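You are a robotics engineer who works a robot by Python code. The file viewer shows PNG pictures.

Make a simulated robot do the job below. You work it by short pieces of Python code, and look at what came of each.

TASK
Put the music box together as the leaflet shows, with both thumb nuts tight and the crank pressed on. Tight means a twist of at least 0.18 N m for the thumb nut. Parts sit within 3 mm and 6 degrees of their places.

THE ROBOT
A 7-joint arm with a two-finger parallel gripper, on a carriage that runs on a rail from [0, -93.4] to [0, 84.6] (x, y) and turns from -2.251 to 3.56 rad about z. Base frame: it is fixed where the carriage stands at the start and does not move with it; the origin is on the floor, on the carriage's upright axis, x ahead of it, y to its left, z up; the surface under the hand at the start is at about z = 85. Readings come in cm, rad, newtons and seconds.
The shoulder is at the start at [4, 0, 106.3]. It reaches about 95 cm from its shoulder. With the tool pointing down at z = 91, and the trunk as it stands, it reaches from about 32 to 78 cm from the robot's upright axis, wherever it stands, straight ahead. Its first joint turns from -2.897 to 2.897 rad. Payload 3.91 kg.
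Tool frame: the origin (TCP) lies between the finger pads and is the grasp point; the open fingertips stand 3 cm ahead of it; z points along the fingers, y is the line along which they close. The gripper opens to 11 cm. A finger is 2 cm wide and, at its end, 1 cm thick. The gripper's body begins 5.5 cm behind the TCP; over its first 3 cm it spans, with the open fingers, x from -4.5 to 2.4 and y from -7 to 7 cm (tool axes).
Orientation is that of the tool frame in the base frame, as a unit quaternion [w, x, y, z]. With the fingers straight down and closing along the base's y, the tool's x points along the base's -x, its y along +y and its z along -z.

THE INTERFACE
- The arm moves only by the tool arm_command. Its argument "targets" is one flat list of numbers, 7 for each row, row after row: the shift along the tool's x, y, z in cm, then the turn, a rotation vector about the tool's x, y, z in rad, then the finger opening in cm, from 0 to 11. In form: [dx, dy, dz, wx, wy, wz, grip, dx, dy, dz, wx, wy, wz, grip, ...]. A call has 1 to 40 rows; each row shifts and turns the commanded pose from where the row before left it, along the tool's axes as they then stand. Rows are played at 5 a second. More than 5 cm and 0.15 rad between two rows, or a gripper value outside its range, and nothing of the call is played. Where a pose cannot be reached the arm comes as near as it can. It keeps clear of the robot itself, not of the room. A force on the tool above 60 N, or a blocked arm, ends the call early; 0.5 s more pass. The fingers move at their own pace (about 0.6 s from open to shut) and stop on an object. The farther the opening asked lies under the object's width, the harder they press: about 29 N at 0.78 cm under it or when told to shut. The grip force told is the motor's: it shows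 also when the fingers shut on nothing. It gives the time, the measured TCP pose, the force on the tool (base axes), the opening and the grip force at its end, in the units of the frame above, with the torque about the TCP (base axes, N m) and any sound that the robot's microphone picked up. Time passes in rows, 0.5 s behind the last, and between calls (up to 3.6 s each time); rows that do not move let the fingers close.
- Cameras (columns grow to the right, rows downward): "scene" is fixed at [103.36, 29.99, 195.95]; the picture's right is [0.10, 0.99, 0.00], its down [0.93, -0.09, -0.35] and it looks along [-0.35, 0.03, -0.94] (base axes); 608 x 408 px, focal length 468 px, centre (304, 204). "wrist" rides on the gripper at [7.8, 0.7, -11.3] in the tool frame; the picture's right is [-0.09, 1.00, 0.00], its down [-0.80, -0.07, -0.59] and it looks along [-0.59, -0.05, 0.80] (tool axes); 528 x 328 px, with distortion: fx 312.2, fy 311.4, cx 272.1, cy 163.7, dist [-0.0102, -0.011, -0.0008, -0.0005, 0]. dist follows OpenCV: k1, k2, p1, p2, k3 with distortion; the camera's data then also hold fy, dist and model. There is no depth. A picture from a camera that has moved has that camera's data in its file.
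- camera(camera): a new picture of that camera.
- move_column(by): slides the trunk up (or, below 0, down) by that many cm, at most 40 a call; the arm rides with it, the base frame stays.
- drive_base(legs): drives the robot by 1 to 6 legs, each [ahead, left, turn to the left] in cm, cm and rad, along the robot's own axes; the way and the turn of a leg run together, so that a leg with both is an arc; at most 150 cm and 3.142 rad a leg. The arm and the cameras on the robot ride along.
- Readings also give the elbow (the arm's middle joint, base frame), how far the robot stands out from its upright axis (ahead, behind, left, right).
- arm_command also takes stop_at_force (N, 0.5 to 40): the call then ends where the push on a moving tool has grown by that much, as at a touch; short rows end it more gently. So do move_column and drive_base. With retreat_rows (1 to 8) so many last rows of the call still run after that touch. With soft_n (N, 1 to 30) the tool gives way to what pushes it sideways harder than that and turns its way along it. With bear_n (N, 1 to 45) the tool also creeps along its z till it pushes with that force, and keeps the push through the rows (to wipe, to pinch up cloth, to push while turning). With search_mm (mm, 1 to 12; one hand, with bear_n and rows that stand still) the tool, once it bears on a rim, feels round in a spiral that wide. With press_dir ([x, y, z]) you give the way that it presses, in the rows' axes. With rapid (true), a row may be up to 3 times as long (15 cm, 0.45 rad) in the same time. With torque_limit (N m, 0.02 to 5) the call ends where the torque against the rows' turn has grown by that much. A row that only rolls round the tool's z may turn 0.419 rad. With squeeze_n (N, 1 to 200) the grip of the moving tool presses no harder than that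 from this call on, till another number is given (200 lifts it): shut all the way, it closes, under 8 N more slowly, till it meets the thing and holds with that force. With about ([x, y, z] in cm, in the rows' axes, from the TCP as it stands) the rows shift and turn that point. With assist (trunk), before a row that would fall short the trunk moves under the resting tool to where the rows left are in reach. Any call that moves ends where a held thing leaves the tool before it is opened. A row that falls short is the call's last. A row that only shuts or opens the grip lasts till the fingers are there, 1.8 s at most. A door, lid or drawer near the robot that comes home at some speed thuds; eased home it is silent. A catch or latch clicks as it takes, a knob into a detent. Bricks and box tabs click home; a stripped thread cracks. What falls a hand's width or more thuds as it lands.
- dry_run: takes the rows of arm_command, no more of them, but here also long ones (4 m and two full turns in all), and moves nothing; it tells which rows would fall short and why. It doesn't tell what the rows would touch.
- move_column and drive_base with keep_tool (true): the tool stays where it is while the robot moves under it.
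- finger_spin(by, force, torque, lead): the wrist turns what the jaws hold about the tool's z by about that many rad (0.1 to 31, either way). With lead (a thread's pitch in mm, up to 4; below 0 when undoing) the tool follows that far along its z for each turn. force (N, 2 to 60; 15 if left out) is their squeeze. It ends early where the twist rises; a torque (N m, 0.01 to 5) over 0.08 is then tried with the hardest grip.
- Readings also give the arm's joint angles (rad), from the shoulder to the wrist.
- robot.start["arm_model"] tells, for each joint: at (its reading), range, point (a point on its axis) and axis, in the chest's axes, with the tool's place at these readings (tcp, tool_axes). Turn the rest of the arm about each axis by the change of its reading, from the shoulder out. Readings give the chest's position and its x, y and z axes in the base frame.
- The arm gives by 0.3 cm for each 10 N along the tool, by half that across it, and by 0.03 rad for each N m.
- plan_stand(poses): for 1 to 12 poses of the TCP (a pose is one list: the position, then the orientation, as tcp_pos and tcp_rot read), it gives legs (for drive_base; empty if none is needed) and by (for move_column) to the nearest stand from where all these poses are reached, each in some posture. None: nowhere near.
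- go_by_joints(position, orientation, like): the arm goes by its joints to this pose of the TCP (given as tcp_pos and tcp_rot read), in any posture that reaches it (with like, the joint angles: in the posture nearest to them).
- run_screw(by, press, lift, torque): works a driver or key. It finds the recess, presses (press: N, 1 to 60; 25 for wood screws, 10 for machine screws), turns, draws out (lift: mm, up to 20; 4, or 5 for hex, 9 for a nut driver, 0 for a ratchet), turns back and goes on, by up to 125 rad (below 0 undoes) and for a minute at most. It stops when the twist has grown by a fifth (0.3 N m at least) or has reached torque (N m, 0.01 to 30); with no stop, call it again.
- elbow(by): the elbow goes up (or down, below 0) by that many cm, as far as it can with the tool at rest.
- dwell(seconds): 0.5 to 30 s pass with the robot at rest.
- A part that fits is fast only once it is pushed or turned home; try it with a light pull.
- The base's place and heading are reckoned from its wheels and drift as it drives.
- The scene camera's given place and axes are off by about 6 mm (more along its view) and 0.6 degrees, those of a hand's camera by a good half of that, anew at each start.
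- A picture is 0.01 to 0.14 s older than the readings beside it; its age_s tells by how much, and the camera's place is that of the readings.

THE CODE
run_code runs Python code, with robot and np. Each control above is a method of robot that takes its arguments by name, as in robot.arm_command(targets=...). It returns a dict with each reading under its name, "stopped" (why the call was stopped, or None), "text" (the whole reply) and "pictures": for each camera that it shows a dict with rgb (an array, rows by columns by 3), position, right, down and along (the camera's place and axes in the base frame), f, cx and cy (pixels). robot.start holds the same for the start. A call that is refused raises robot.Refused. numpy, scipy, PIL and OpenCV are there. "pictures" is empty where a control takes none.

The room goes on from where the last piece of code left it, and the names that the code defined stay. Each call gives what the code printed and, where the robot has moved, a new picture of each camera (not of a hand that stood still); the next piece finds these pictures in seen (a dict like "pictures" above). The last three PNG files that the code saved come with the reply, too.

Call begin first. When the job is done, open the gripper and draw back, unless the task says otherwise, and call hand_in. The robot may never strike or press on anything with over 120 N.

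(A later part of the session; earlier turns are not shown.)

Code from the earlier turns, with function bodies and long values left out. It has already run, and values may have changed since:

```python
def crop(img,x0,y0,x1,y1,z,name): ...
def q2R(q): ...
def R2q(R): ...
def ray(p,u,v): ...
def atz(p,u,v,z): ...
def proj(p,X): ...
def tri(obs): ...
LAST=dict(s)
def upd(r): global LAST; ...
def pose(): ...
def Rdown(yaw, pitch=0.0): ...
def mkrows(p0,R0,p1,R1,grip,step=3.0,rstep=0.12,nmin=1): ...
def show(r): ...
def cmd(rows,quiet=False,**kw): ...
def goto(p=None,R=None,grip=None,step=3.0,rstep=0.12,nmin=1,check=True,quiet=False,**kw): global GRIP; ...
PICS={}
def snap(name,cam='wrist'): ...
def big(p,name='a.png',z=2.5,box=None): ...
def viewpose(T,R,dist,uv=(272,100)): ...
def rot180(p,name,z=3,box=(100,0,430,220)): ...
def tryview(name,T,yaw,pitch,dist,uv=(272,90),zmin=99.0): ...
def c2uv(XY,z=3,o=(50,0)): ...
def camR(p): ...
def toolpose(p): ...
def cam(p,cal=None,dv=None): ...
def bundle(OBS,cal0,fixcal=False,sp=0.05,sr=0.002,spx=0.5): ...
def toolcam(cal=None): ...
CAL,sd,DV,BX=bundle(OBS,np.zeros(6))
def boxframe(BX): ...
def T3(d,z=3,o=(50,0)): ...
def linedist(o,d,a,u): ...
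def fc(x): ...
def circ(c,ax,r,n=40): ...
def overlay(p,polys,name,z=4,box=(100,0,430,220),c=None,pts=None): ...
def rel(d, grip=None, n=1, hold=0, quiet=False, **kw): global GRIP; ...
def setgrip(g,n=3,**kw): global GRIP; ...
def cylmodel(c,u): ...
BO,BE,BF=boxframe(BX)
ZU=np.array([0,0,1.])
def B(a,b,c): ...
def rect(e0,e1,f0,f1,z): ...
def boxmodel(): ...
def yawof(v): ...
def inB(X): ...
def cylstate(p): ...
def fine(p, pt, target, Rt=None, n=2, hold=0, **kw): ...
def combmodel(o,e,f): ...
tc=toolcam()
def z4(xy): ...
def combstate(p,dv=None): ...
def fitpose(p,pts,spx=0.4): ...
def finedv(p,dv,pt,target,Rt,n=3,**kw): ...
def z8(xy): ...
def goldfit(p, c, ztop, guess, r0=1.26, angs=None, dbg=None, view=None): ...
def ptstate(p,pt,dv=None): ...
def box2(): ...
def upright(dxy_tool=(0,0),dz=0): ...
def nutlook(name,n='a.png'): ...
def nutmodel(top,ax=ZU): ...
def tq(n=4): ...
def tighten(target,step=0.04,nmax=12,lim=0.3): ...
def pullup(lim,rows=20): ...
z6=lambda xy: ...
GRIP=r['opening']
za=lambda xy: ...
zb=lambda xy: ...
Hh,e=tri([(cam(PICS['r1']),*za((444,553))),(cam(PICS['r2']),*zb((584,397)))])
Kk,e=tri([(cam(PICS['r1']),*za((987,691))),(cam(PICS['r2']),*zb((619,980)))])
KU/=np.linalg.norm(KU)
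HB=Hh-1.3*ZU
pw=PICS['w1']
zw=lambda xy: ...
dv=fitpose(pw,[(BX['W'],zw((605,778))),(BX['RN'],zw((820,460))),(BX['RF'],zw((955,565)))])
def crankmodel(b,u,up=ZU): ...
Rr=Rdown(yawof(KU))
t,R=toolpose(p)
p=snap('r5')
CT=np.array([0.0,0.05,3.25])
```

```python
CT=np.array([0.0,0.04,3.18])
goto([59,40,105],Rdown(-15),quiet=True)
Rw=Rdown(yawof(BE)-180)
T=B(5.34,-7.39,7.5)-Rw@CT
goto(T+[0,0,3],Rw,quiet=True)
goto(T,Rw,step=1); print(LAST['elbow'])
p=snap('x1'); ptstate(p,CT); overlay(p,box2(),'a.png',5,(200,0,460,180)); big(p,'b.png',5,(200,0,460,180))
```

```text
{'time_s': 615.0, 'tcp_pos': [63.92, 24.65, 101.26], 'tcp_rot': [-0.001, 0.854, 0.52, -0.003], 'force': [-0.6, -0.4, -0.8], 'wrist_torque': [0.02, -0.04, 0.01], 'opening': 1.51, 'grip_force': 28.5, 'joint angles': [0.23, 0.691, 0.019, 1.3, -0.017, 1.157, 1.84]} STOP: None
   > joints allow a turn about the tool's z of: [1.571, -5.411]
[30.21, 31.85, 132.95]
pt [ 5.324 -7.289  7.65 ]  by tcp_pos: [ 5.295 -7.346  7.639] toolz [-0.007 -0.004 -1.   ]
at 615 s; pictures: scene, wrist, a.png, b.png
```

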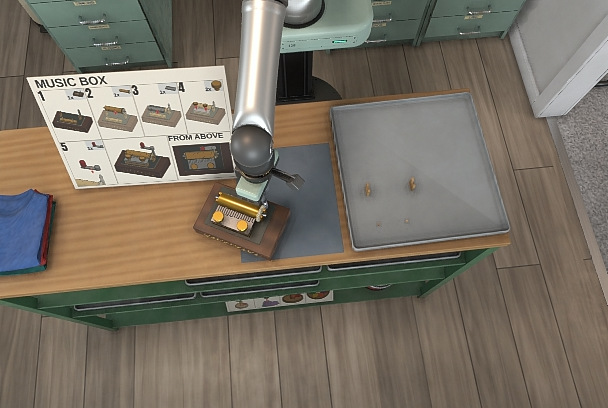

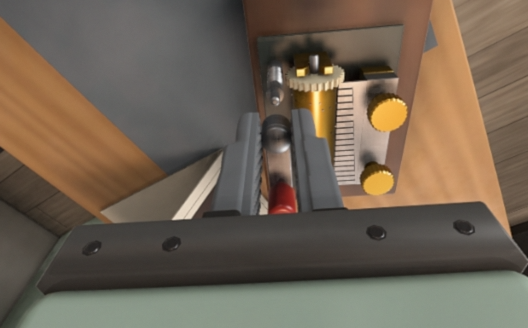

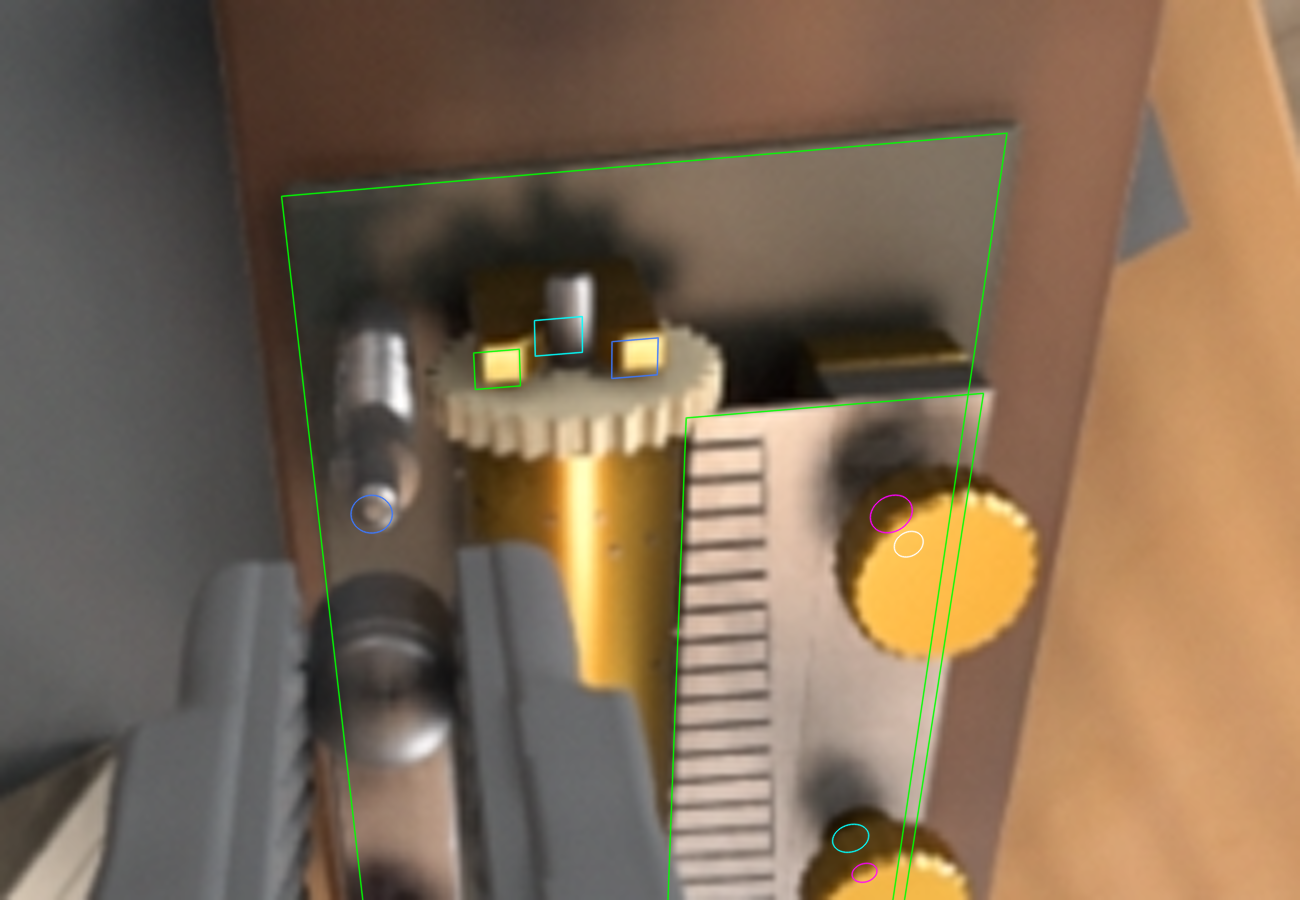

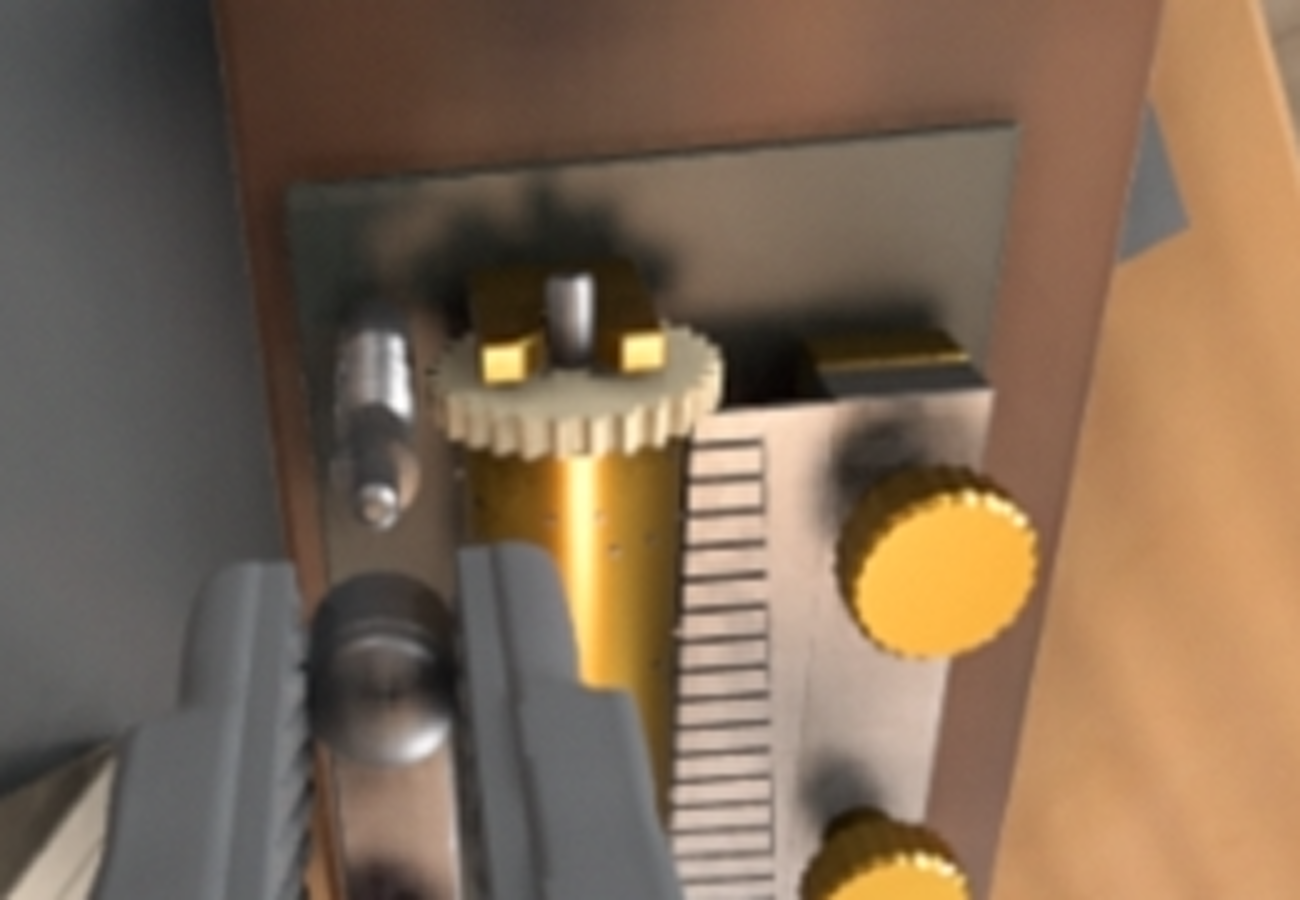

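```python
z5=lambda xy:c2uv(xy,5,(200,0))
dv=fitpose(p,[(BX['W'],z5((378,510))),(BX['RN'],z5((503,364))),(BX['RF'],z5((642,352))),(BX['PRN'],z5((287,191))),(BX['PRF'],z5((1016,128)))]); ptstate(p,CT,dv)
finedv(p,dv,CT,B(5.34,-7.39,6.1),Rw,n=4,stop_at_force=3)
p=snap('x2'); ptstate(p,CT); overlay(p,box2(),'a.png',6,(220,0,440,160)); big(p,'b.png',6,(220,0,440,160))
```

```text
dv [-0.099 -0.011  0.002  0.     0.001  0.001] res [[0.0, -0.2], [0.1, 0.1], [0.1, 0.2], [-0.2, 0.4], [-0.1, -0.4]]
pt [ 5.268 -7.375  7.651]  by tcp_pos: [ 5.295 -7.346  7.639] toolz [-0.008 -0.004 -1.   ]
{'time_s': 616.2, 'tcp_pos': [63.82, 24.69, 99.83], 'tcp_rot': [0.002, 0.854, 0.52, 0.001], 'force': [0.8, -0.1, -0.5], 'wrist_torque': [0.02, -0.01, 0.0], 'opening': 1.51, 'grip_force': 29.2, 'joint angles': [0.248, 0.7, 0.047, 1.328, -0.037, 1.112, 1.852]} STOP: None
   > joints allow a turn about the tool's z of: [1.745, -5.411]
pt [ 5.289 -7.414  6.128]  by tcp_pos: [ 5.296 -7.424  6.209] toolz [ 0.002 -0.002 -1.   ]
at 616 s; pictures: scene, wrist, a.png, b.png
```

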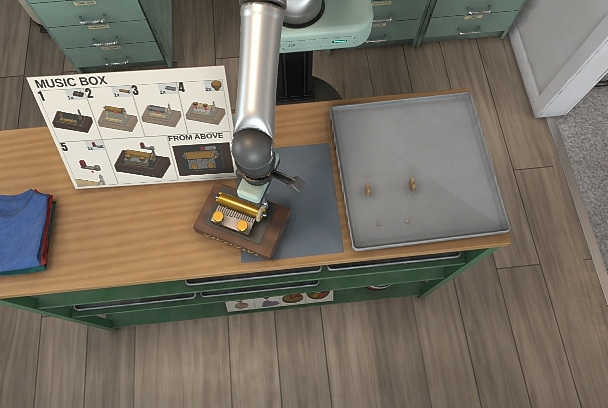

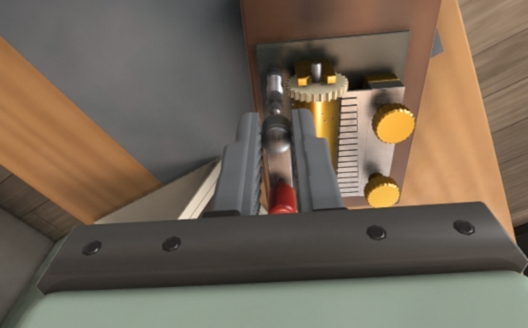

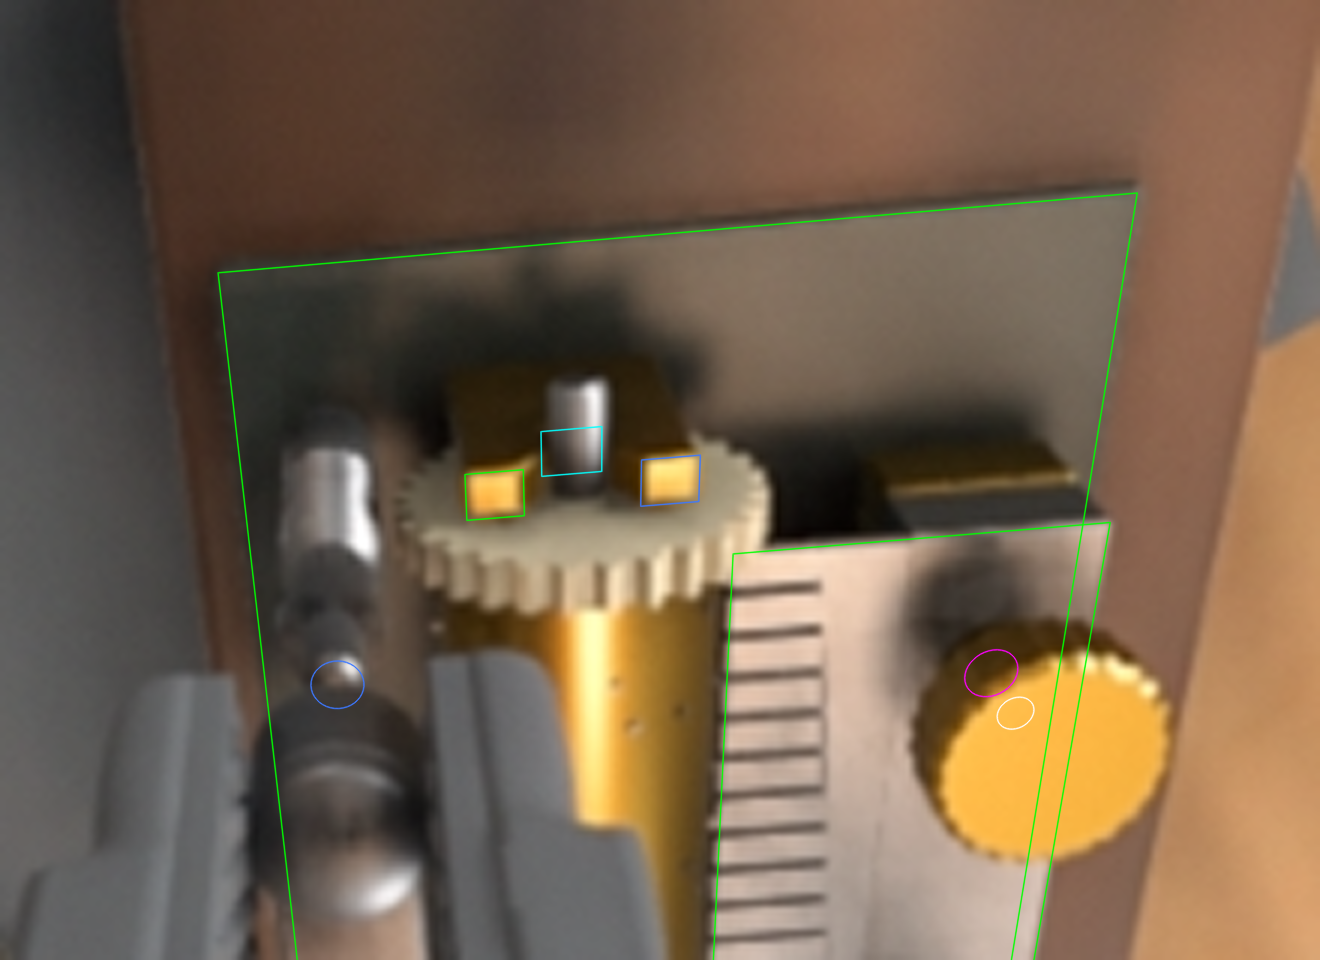

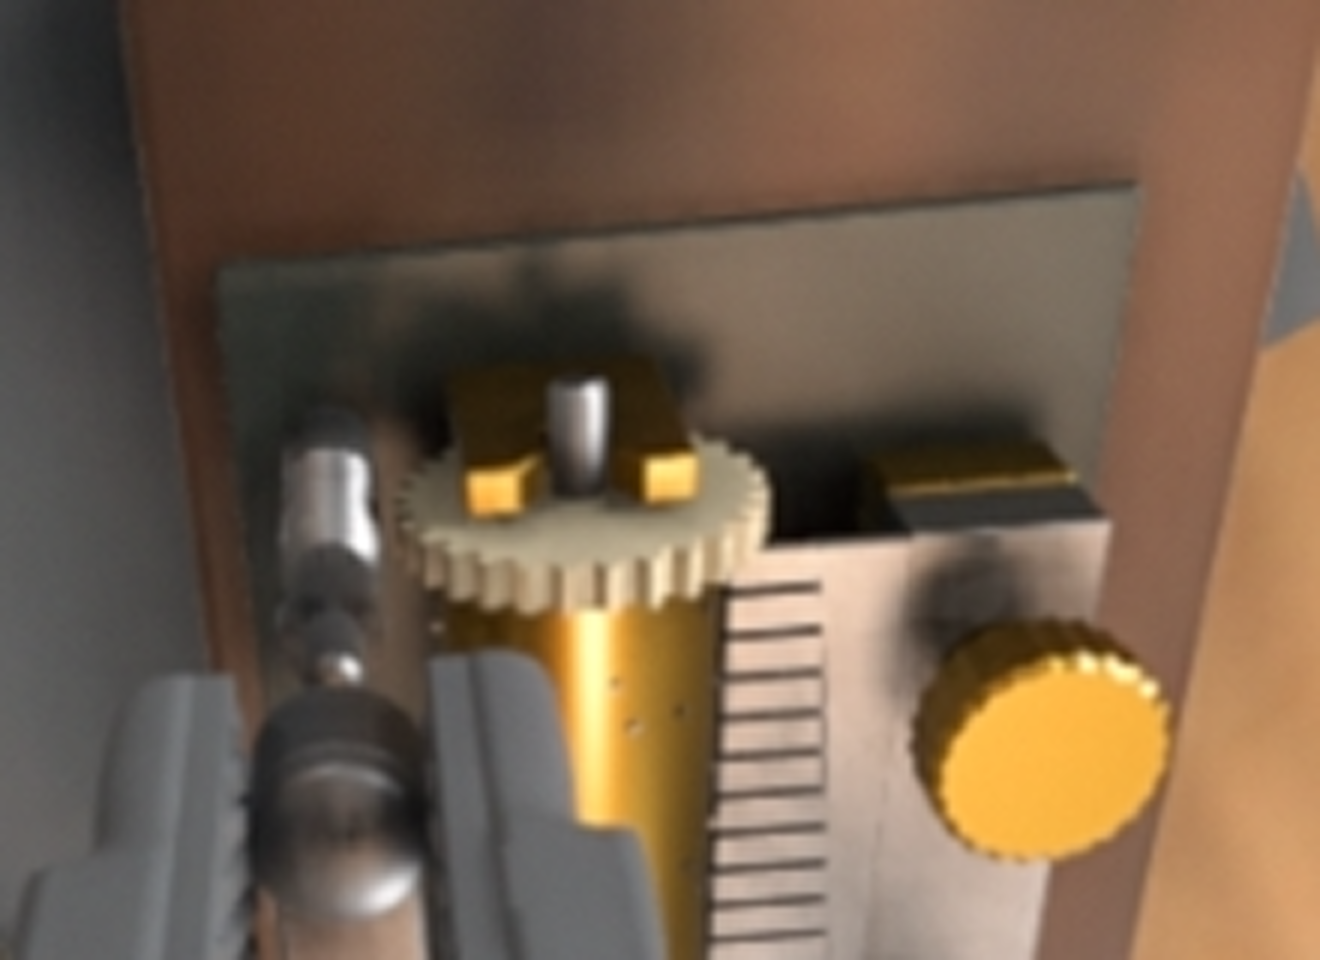

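```python
z6=lambda xy:c2uv(xy,6,(220,0))
dv=fitpose(p,[(BX['W'],z6((335,681))),(BX['RN'],z6((495,493))),(BX['RF'],z6((670,479))),(BX['PRN'],z6((217,270))),(BX['PRF'],z6((1139,189)))]); c=ptstate(p,CT,dv)
rel((5.34-c[0])*BE+(-7.39-c[1])*BF-1.0*ZU,n=4,stop_at_force=2.5)
p=snap('x3'); ptstate(p,CT); overlay(p,box2(),'a.png',6,(220,0,440,160)); big(p,'b.png',6,(220,0,440,160))
```

```text
dv [-0.006 -0.026  0.007  0.     0.001  0.001] res [[0.2, 0.2], [-0.2, -0.1], [0.1, -0.2], [-0.1, 0.4], [-0.1, -0.2]]
pt [ 5.262 -7.41   6.136]  by tcp_pos: [ 5.296 -7.424  6.209] toolz [ 0.001 -0.002 -1.   ]
{'time_s': 617.4, 'tcp_pos': [63.78, 24.78, 98.67], 'tcp_rot': [0.002, 0.854, 0.52, 0.0], 'force': [0.1, 0.2, -0.9], 'wrist_torque': [0.06, -0.02, -0.03], 'opening': 1.51, 'grip_force': 29.2, 'joint angles': [0.244, 0.71, 0.045, 1.339, -0.037, 1.091, 1.854]} STOP: None
   > joints allow a turn about the tool's z of: [1.745, -5.411]
pt [ 5.254 -7.478  5.126]  by tcp_pos: [ 5.352 -7.504  5.049] toolz [ 0.002 -0.003 -1.   ]
at 617 s; pictures: scene, wrist, a.png, b.png
```

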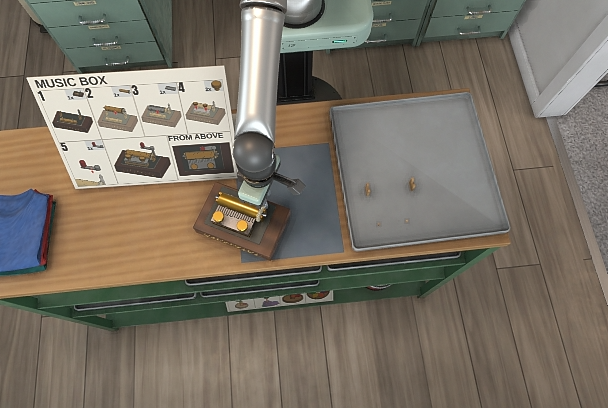

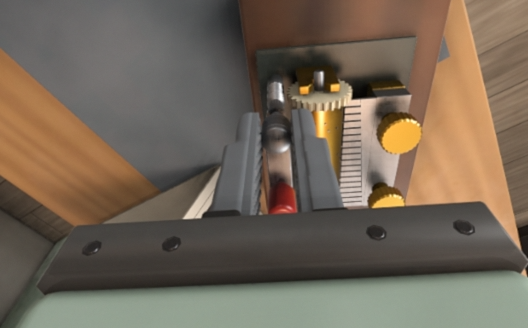

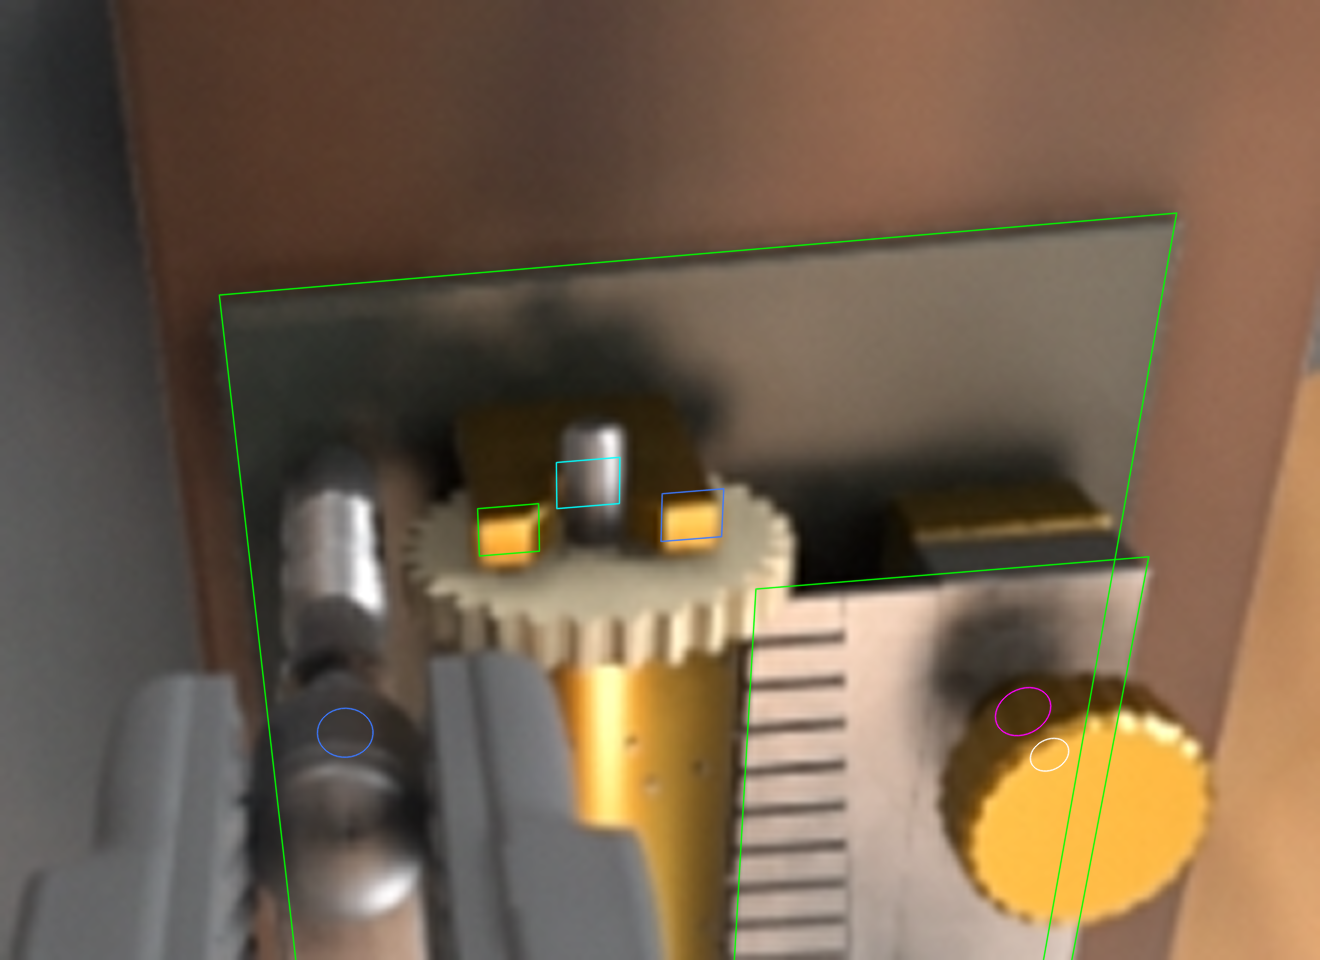

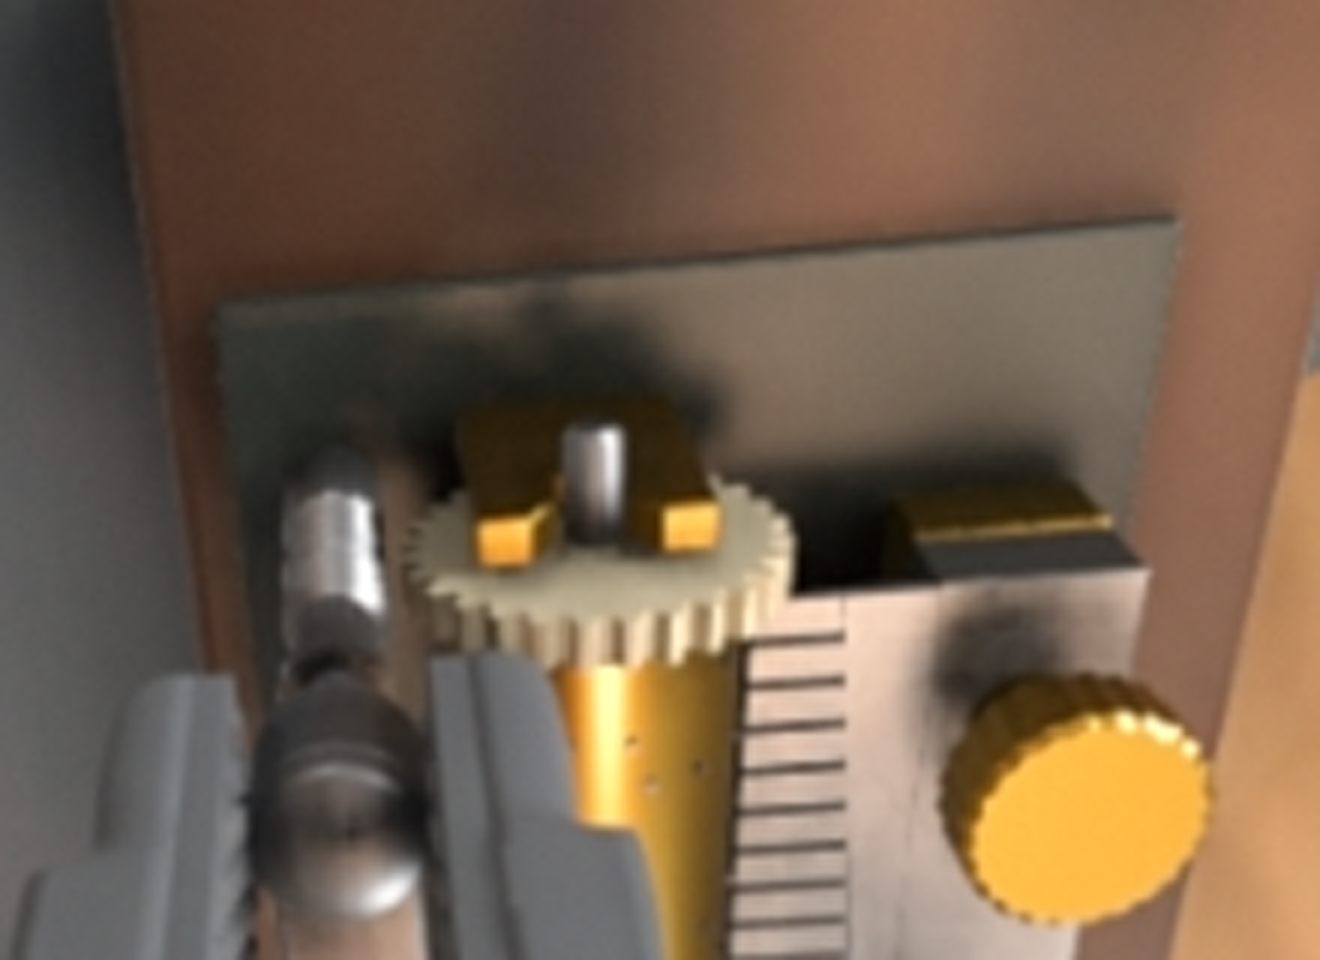

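```python
dv=fitpose(p,[(BX['RN'],z6((505,541))),(BX['RF'],z6((690,526))),(BX['PRN'],z6((216,306))),(BX['PRF'],z6((1176,225)))]); c=ptstate(p,CT,dv)
rel(0.7*((5.34-c[0])*BE+(-7.39-c[1])*BF)-0.15*ZU,n=1,stop_at_force=2.5,quiet=True)
r=rel(-1.3*ZU,n=17,stop_at_force=3)
p=snap('x4'); ptstate(p,CT); overlay(p,box2(),'a.png',6,(220,0,440,160))
```

```text
dv [ 0.072  0.067 -0.043  0.001  0.     0.002] res [[0.2, 0.1], [0.0, 0.0], [0.0, 0.3], [-0.2, -0.5]]
pt [ 5.349 -7.448  5.083]  by tcp_pos: [ 5.352 -7.504  5.049] toolz [ 0.002 -0.002 -1.   ]
{'time_s': 619.5, 'tcp_pos': [63.94, 24.9, 98.49], 'tcp_rot': [0.002, 0.854, 0.52, 0.001], 'force': [0.3, 0.1, 0.9], 'wrist_torque': [0.02, 0.01, -0.03], 'opening': 1.51, 'grip_force': 29.6, 'joint angles': [0.244, 0.716, 0.044, 1.339, -0.037, 1.086, 1.854]} STOP: stopped in row 5: the force on the tool changed by as much as was asked; the commanded pose now lies on the row's line, as far along as the tool got
   > joints allow a turn about the tool's z of: [1.745, -5.411]
   > stopped in row 5: the force on the tool changed by as much as was asked; the commanded pose now lies on the row's line, as far along as the tool got
pt [ 5.418 -7.426  4.705]  by tcp_pos: [ 5.538 -7.413  4.869] toolz [ 0.003 -0.003 -1.   ]
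at 619 s; pictures: scene, wrist, a.png
```

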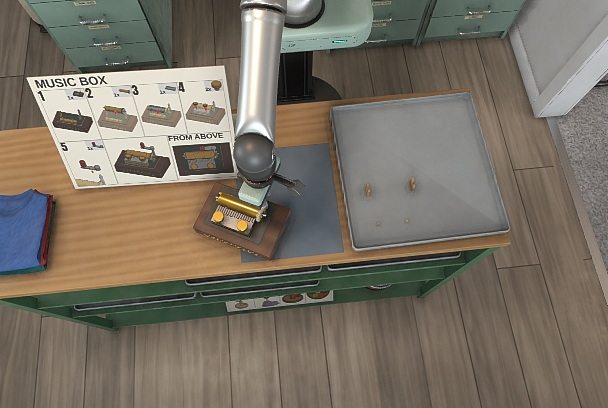

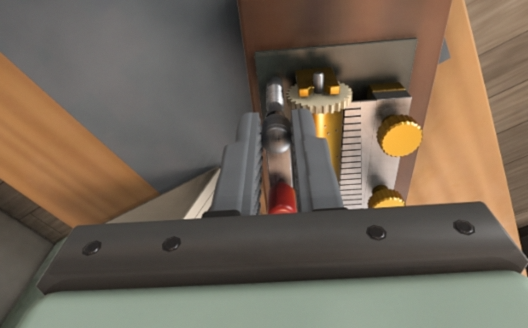

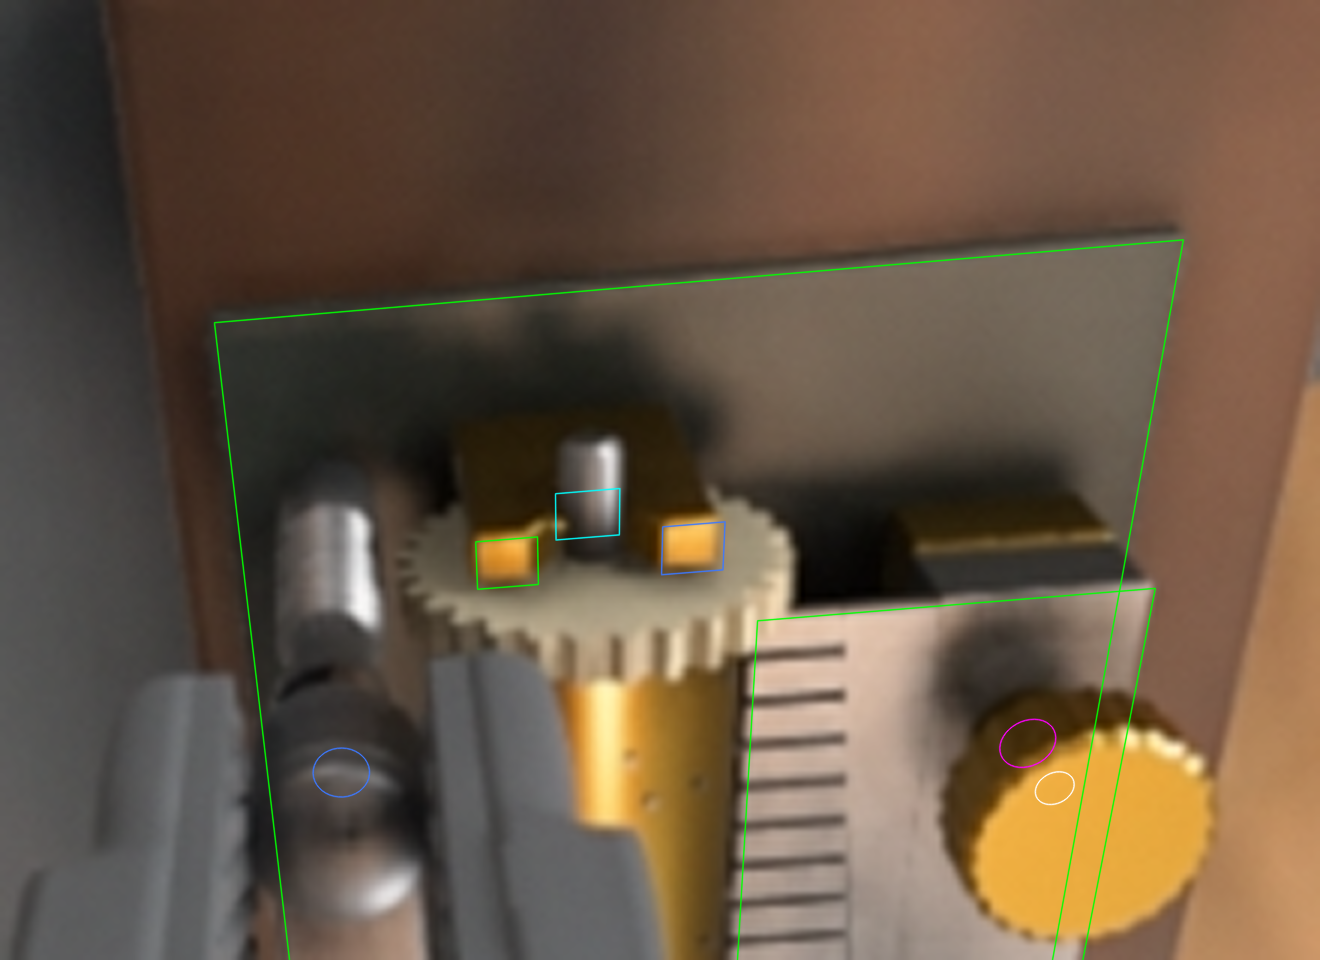

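```python
dv=fitpose(p,[(BX['RN'],z6((504,557))),(BX['RF'],z6((690,544))),(BX['PRN'],z6((212,320))),(BX['PRF'],z6((1181,235)))]); c=ptstate(p,CT,dv)
def extra(r): return [l for l in r['text'].split('\n') if not l.startswith(('time_s','tcp_','force','mean force','wrist_torque','opening','grip_force','joint','elbow','trunk travel','robot x','stands out','chest '))]
for i in range(5):
    r=rel(-0.07*ZU,n=1,hold=3,quiet=True); print(r['tcp_pos'],r['mean force'],r['wrist_torque'],extra(r))
    if r['mean force'][2]>9: break
p=snap('x5'); ptstate(p,CT); overlay(p,box2(),'a.png',6,(220,0,440,160))
```

```text
dv [ 0.006 -0.032  0.057  0.     0.     0.001] res [[0.1, 0.3], [0.1, -0.1], [-0.2, 0.2], [-0.0, -0.3]]
pt [ 5.392 -7.407  4.762]  by tcp_pos: [ 5.538 -7.413  4.869] toolz [ 0.002 -0.003 -1.   ]
[63.89, 24.78, 98.23] [0.08, -0.33, -0.56] [0.0, 0.01, -0.03] []
[63.89, 24.78, 98.24] [-0.02, 0.15, -0.48] [0.04, -0.01, 0.04] []
[63.87, 24.87, 98.1] [-0.47, -0.22, -0.26] [0.0, 0.01, 0.0] []
[63.87, 24.87, 98.1] [-0.27, 0.19, -0.66] [0.02, 0.0, 0.0] []
[63.84, 24.88, 98.14] [-0.16, -0.06, -0.38] [0.0, 0.03, 0.02] []
pt [ 5.267 -7.438  4.412]  by tcp_pos: [ 5.474 -7.493  4.519] toolz [ 0.003 -0.003 -1.   ]
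at 624 s; pictures: scene, wrist, a.png
```

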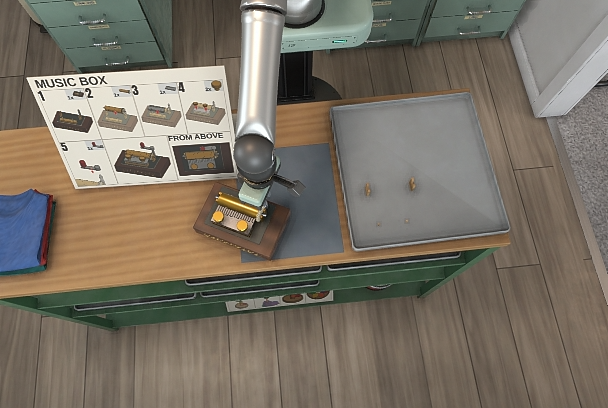

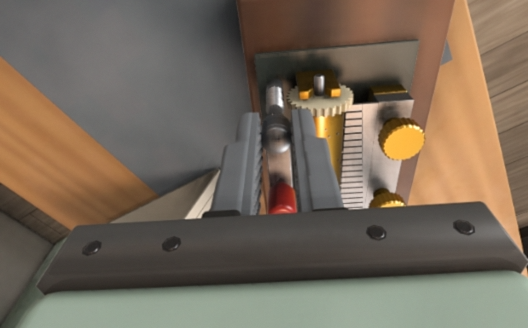

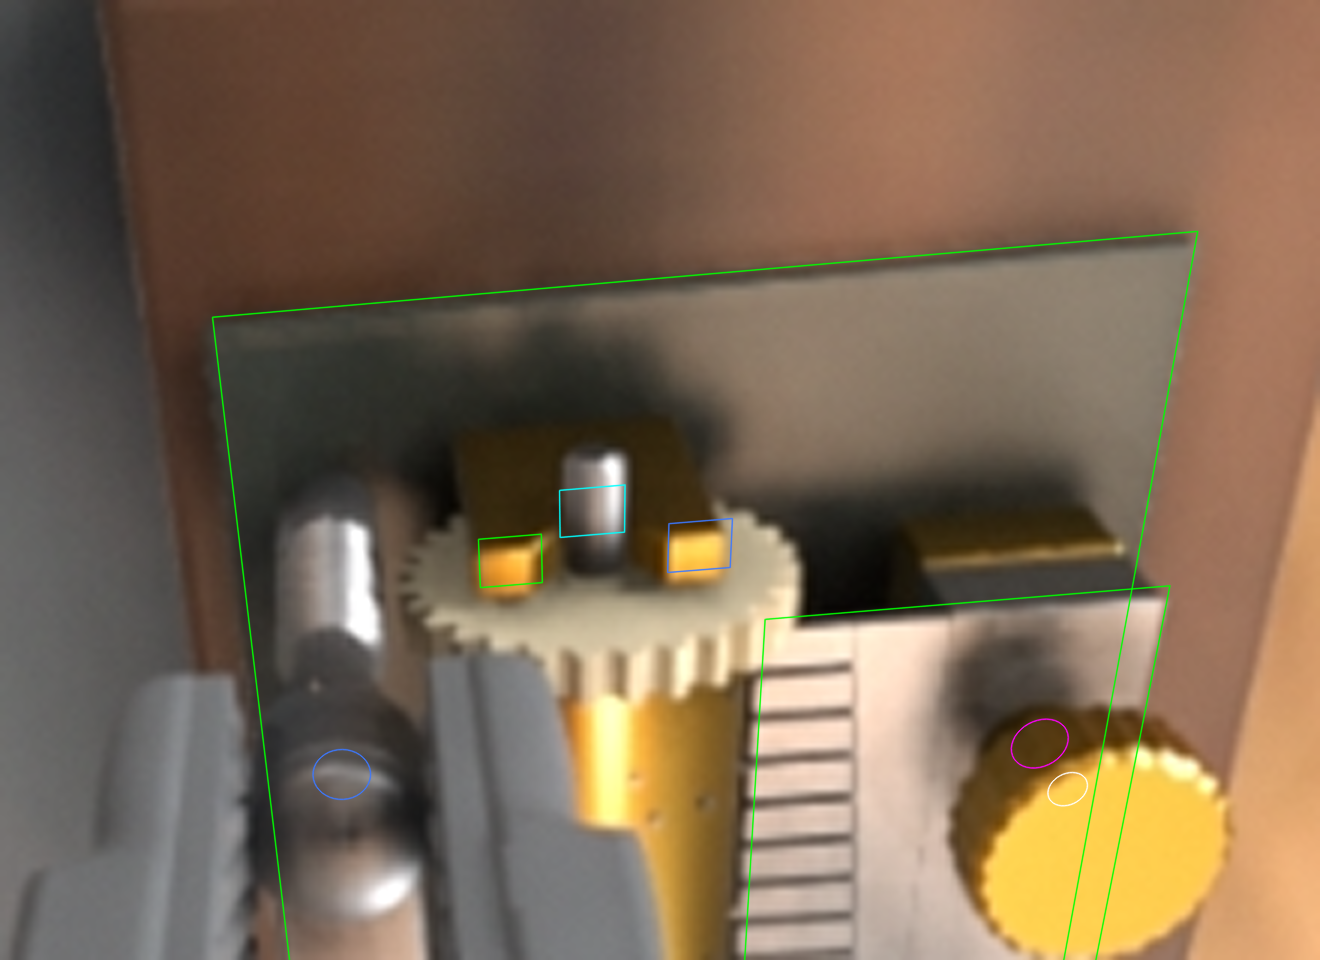

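```python
for i in range(16):
    r=rel(-0.1*ZU,n=1,hold=3,quiet=True); print(r['tcp_pos'],r['mean force'],r['wrist_torque'],r['joint angles'][1],r['joint angles'][3],extra(r))
    if r['mean force'][2]>18 or r['stopped']: break
p=snap('x6'); ptstate(p,CT); overlay(p,box2(),'a.png',6,(220,0,440,160))
overlay(p,crankmodel(CT,[-1,0,0],[0,0,-1]),'b.png',8,(200,90,350,220),c=tc)
```

```text
[63.86, 24.98, 97.97] [0.07, -0.09, -0.32] [-0.01, 0.03, -0.01] 0.721 1.344 []
[63.92, 24.74, 97.86] [0.16, -0.14, -0.56] [0.04, 0.03, 0.02] 0.723 1.346 []
[63.95, 24.92, 97.72] [0.17, 0.12, -0.76] [0.01, 0.02, -0.01] 0.723 1.346 []
[63.9, 24.88, 97.7] [-0.16, -0.03, -0.51] [0.01, -0.04, 0.02] 0.724 1.347 []
[63.87, 24.95, 97.57] [-1.44, 0.53, 0.37] [0.01, 0.02, -0.02] 0.726 1.346 ['heard: snap']
[63.87, 24.95, 97.57] [-3.09, 0.59, 2.25] [0.02, 0.06, -0.02] 0.726 1.346 []
[63.87, 24.95, 97.57] [-3.49, 0.17, 4.07] [0.03, 0.06, 0.01] 0.726 1.346 []
[63.87, 24.95, 97.57] [-3.28, 0.83, 6.04] [0.02, 0.1, 0.01] 0.726 1.346 []
[63.87, 24.95, 97.57] [-3.21, 0.58, 8.4] [0.05, 0.07, -0.02] 0.728 1.344 []
[63.87, 24.95, 97.57] [-3.42, 0.78, 9.91] [0.01, 0.15, -0.03] 0.728 1.344 []
[63.87, 24.95, 97.57] [-3.85, 0.73, 12.04] [0.04, 0.14, -0.01] 0.728 1.344 []
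[63.87, 24.95, 97.57] [-3.91, 0.95, 13.72] [0.02, 0.14, -0.02] 0.728 1.346 []
[63.87, 24.95, 97.57] [-4.39, 0.78, 15.32] [0.0, 0.16, 0.05] 0.728 1.346 []
[63.89, 24.89, 97.66] [-4.11, 1.04, 15.69] [0.03, 0.12, 0.02] 0.728 1.346 []
[63.9, 24.84, 97.29] [-4.5, 0.73, 15.46] [0.03, 0.11, 0.01] 0.73 1.346 []
[63.92, 24.93, 97.32] [-4.77, 0.94, 15.64] [-0.01, 0.15, 0.03] 0.73 1.347 []
pt [ 5.375 -7.416  3.661]  by tcp_pos: [ 5.55  -7.448  3.699] toolz [ 0.002 -0.004 -1.   ]
at 638 s; pictures: scene, wrist, a.png, b.png
```

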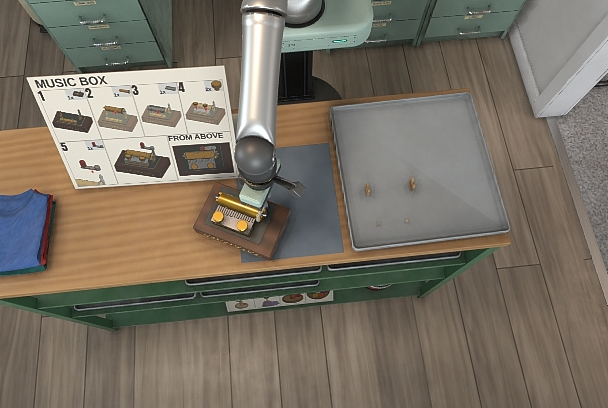

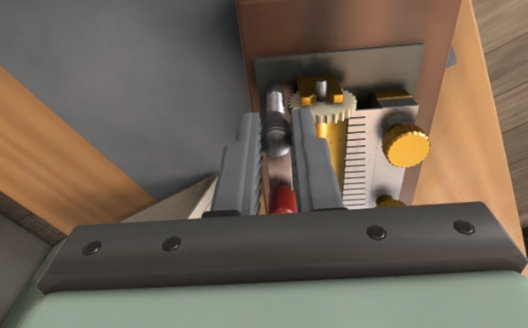

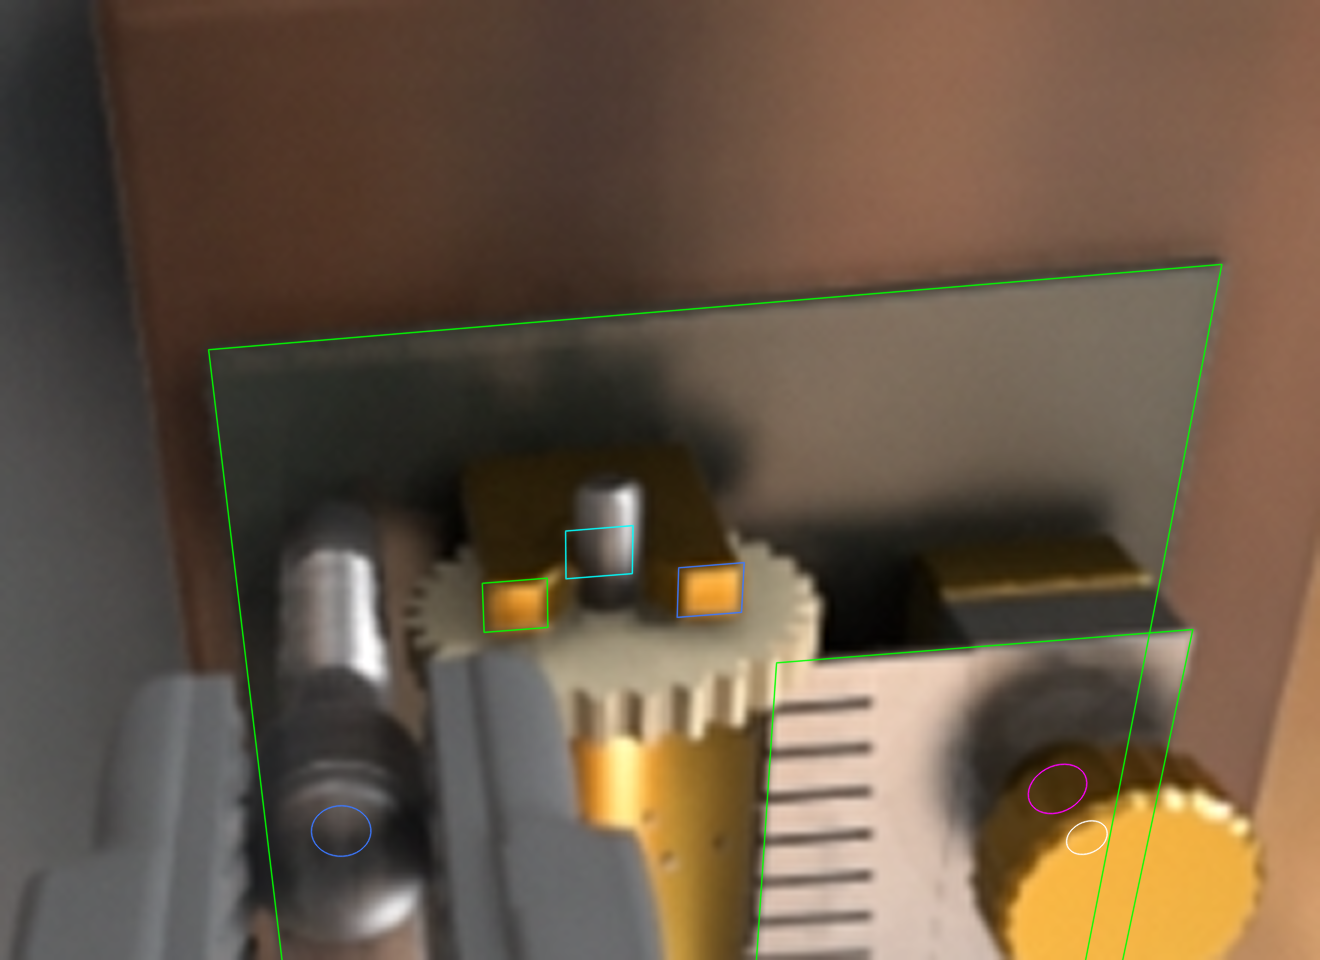

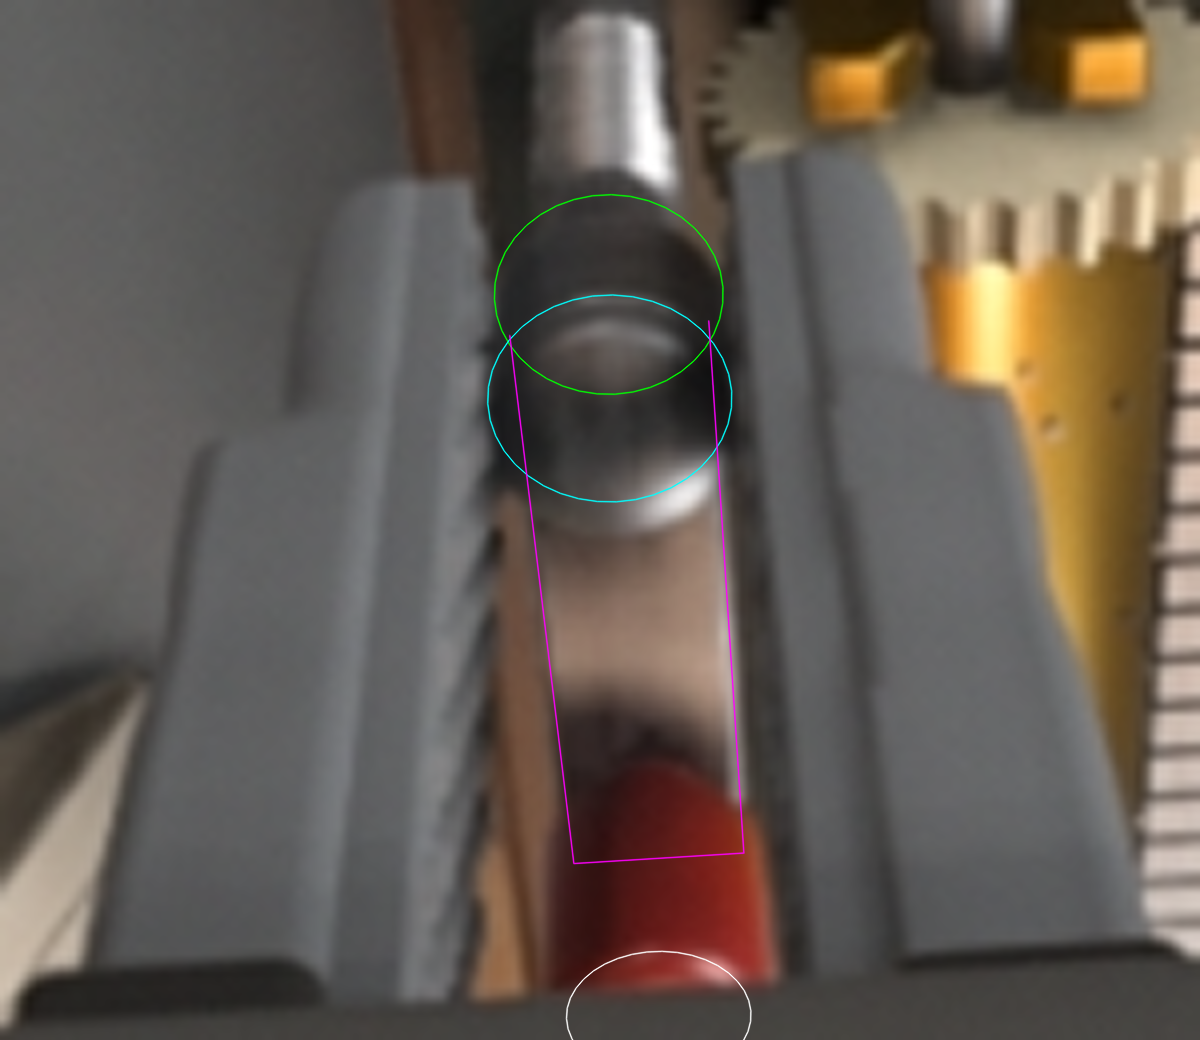

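```python
for i in range(14):
    r=rel(0.1*ZU,n=1,hold=3,quiet=True); print(r['tcp_pos'],r['mean force'],r['wrist_torque'],extra(r))
    if r['mean force'][2]<-2.5 or r['stopped']: break
p=snap('x7'); ptstate(p,CT)
```

```text
[63.92, 24.93, 97.32] [-4.92, 0.89, 15.47] [0.03, 0.1, 0.03] []
[63.92, 24.93, 97.32] [-4.7, 0.89, 12.92] [-0.01, 0.13, 0.03] []
[63.92, 24.93, 97.32] [-4.42, 0.61, 11.1] [0.01, 0.07, 0.02] []
[63.93, 24.93, 97.32] [-4.39, 0.45, 9.47] [0.04, 0.09, -0.02] []
[63.93, 24.93, 97.32] [-3.89, 0.91, 7.37] [0.02, 0.06, -0.02] []
[63.93, 24.93, 97.32] [-3.98, 1.13, 5.19] [0.04, 0.06, -0.02] []
[63.93, 24.93, 97.32] [-3.53, 0.3, 3.45] [0.04, 0.04, 0.01] []
[63.92, 24.93, 97.32] [-0.08, 0.28, 2.27] [0.01, -0.01, -0.01] []
[63.92, 24.93, 97.32] [0.08, 0.02, 0.38] [-0.01, -0.02, 0.0] []
[63.93, 24.93, 97.32] [-2.6, 0.55, -2.17] [0.0, -0.02, 0.03] []
[63.93, 24.93, 97.32] [-0.47, -0.2, -5.01] [-0.02, 0.0, 0.01] []
pt [ 5.387 -7.358  3.809]  by tcp_pos: [ 5.558 -7.445  3.699] toolz [-0.    -0.004 -1.   ]
at 648 s; pictures: scene, wrist
```

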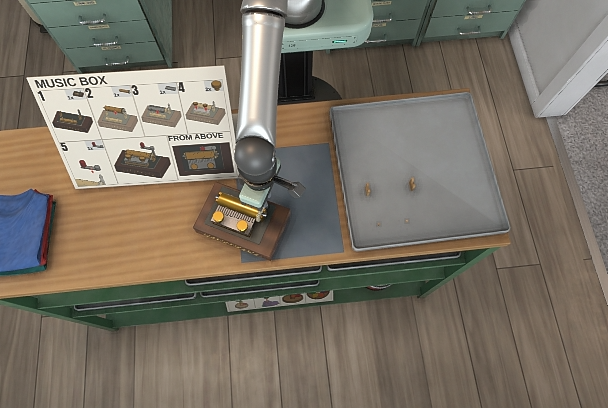

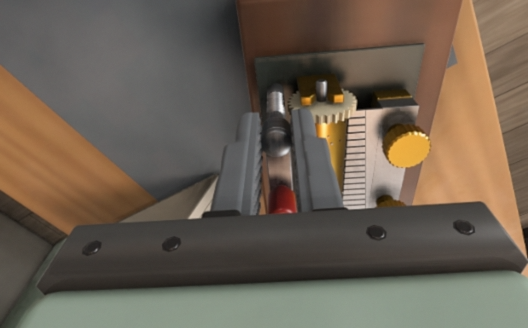

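```python
rel(-0.19*ZU,n=2,hold=2,quiet=True)
setgrip(3.2,n=4)
rel([0,0,8],n=5,quiet=True)
setgrip(11,n=2,quiet=True)
def allmodel(): return crankmodel(B(5.34,-7.39,3.85),-BE)+nutmodel(B(2.99,0,3.4))+nutmodel(B(-2.99,0,3.4))+cylmodel(B(.305,-4.78,1.2),BE)+combmodel(B(0,0,1.2),BE,BF)[:1]
p=tryview('y1',B(0.5,-3.5,2),-117,15,26,(272,100),zmin=102); overlay(p,allmodel(),'a.png')
p=tryview('y2',B(1,-5,3),-40,-30,26,(272,100),zmin=101); overlay(p,allmodel(),'b.png'); big(p,'c.png',6,(170,20,390,160))
```

```text
{'time_s': 650.3, 'tcp_pos': [63.98, 24.9, 97.37], 'tcp_rot': [-0.001, 0.854, 0.521, 0.003], 'force': [1.0, 0.0, -0.6], 'wrist_torque': [-0.01, -0.02, 0.0], 'opening': 3.19, 'grip_force': 0.0, 'joint angles': [0.246, 0.728, 0.044, 1.349, -0.026, 1.065, 1.845]} STOP: None
   > mean force: [-0.03, -0.06, -0.14]
   > joints allow a turn about the tool's z of: [1.745, -5.411]
y1 [ 65.262  18.346 105.111]
y2 [ 57.421  25.575 102.527]
at 658 s; pictures: scene, wrist, a.png, b.png, c.png
```

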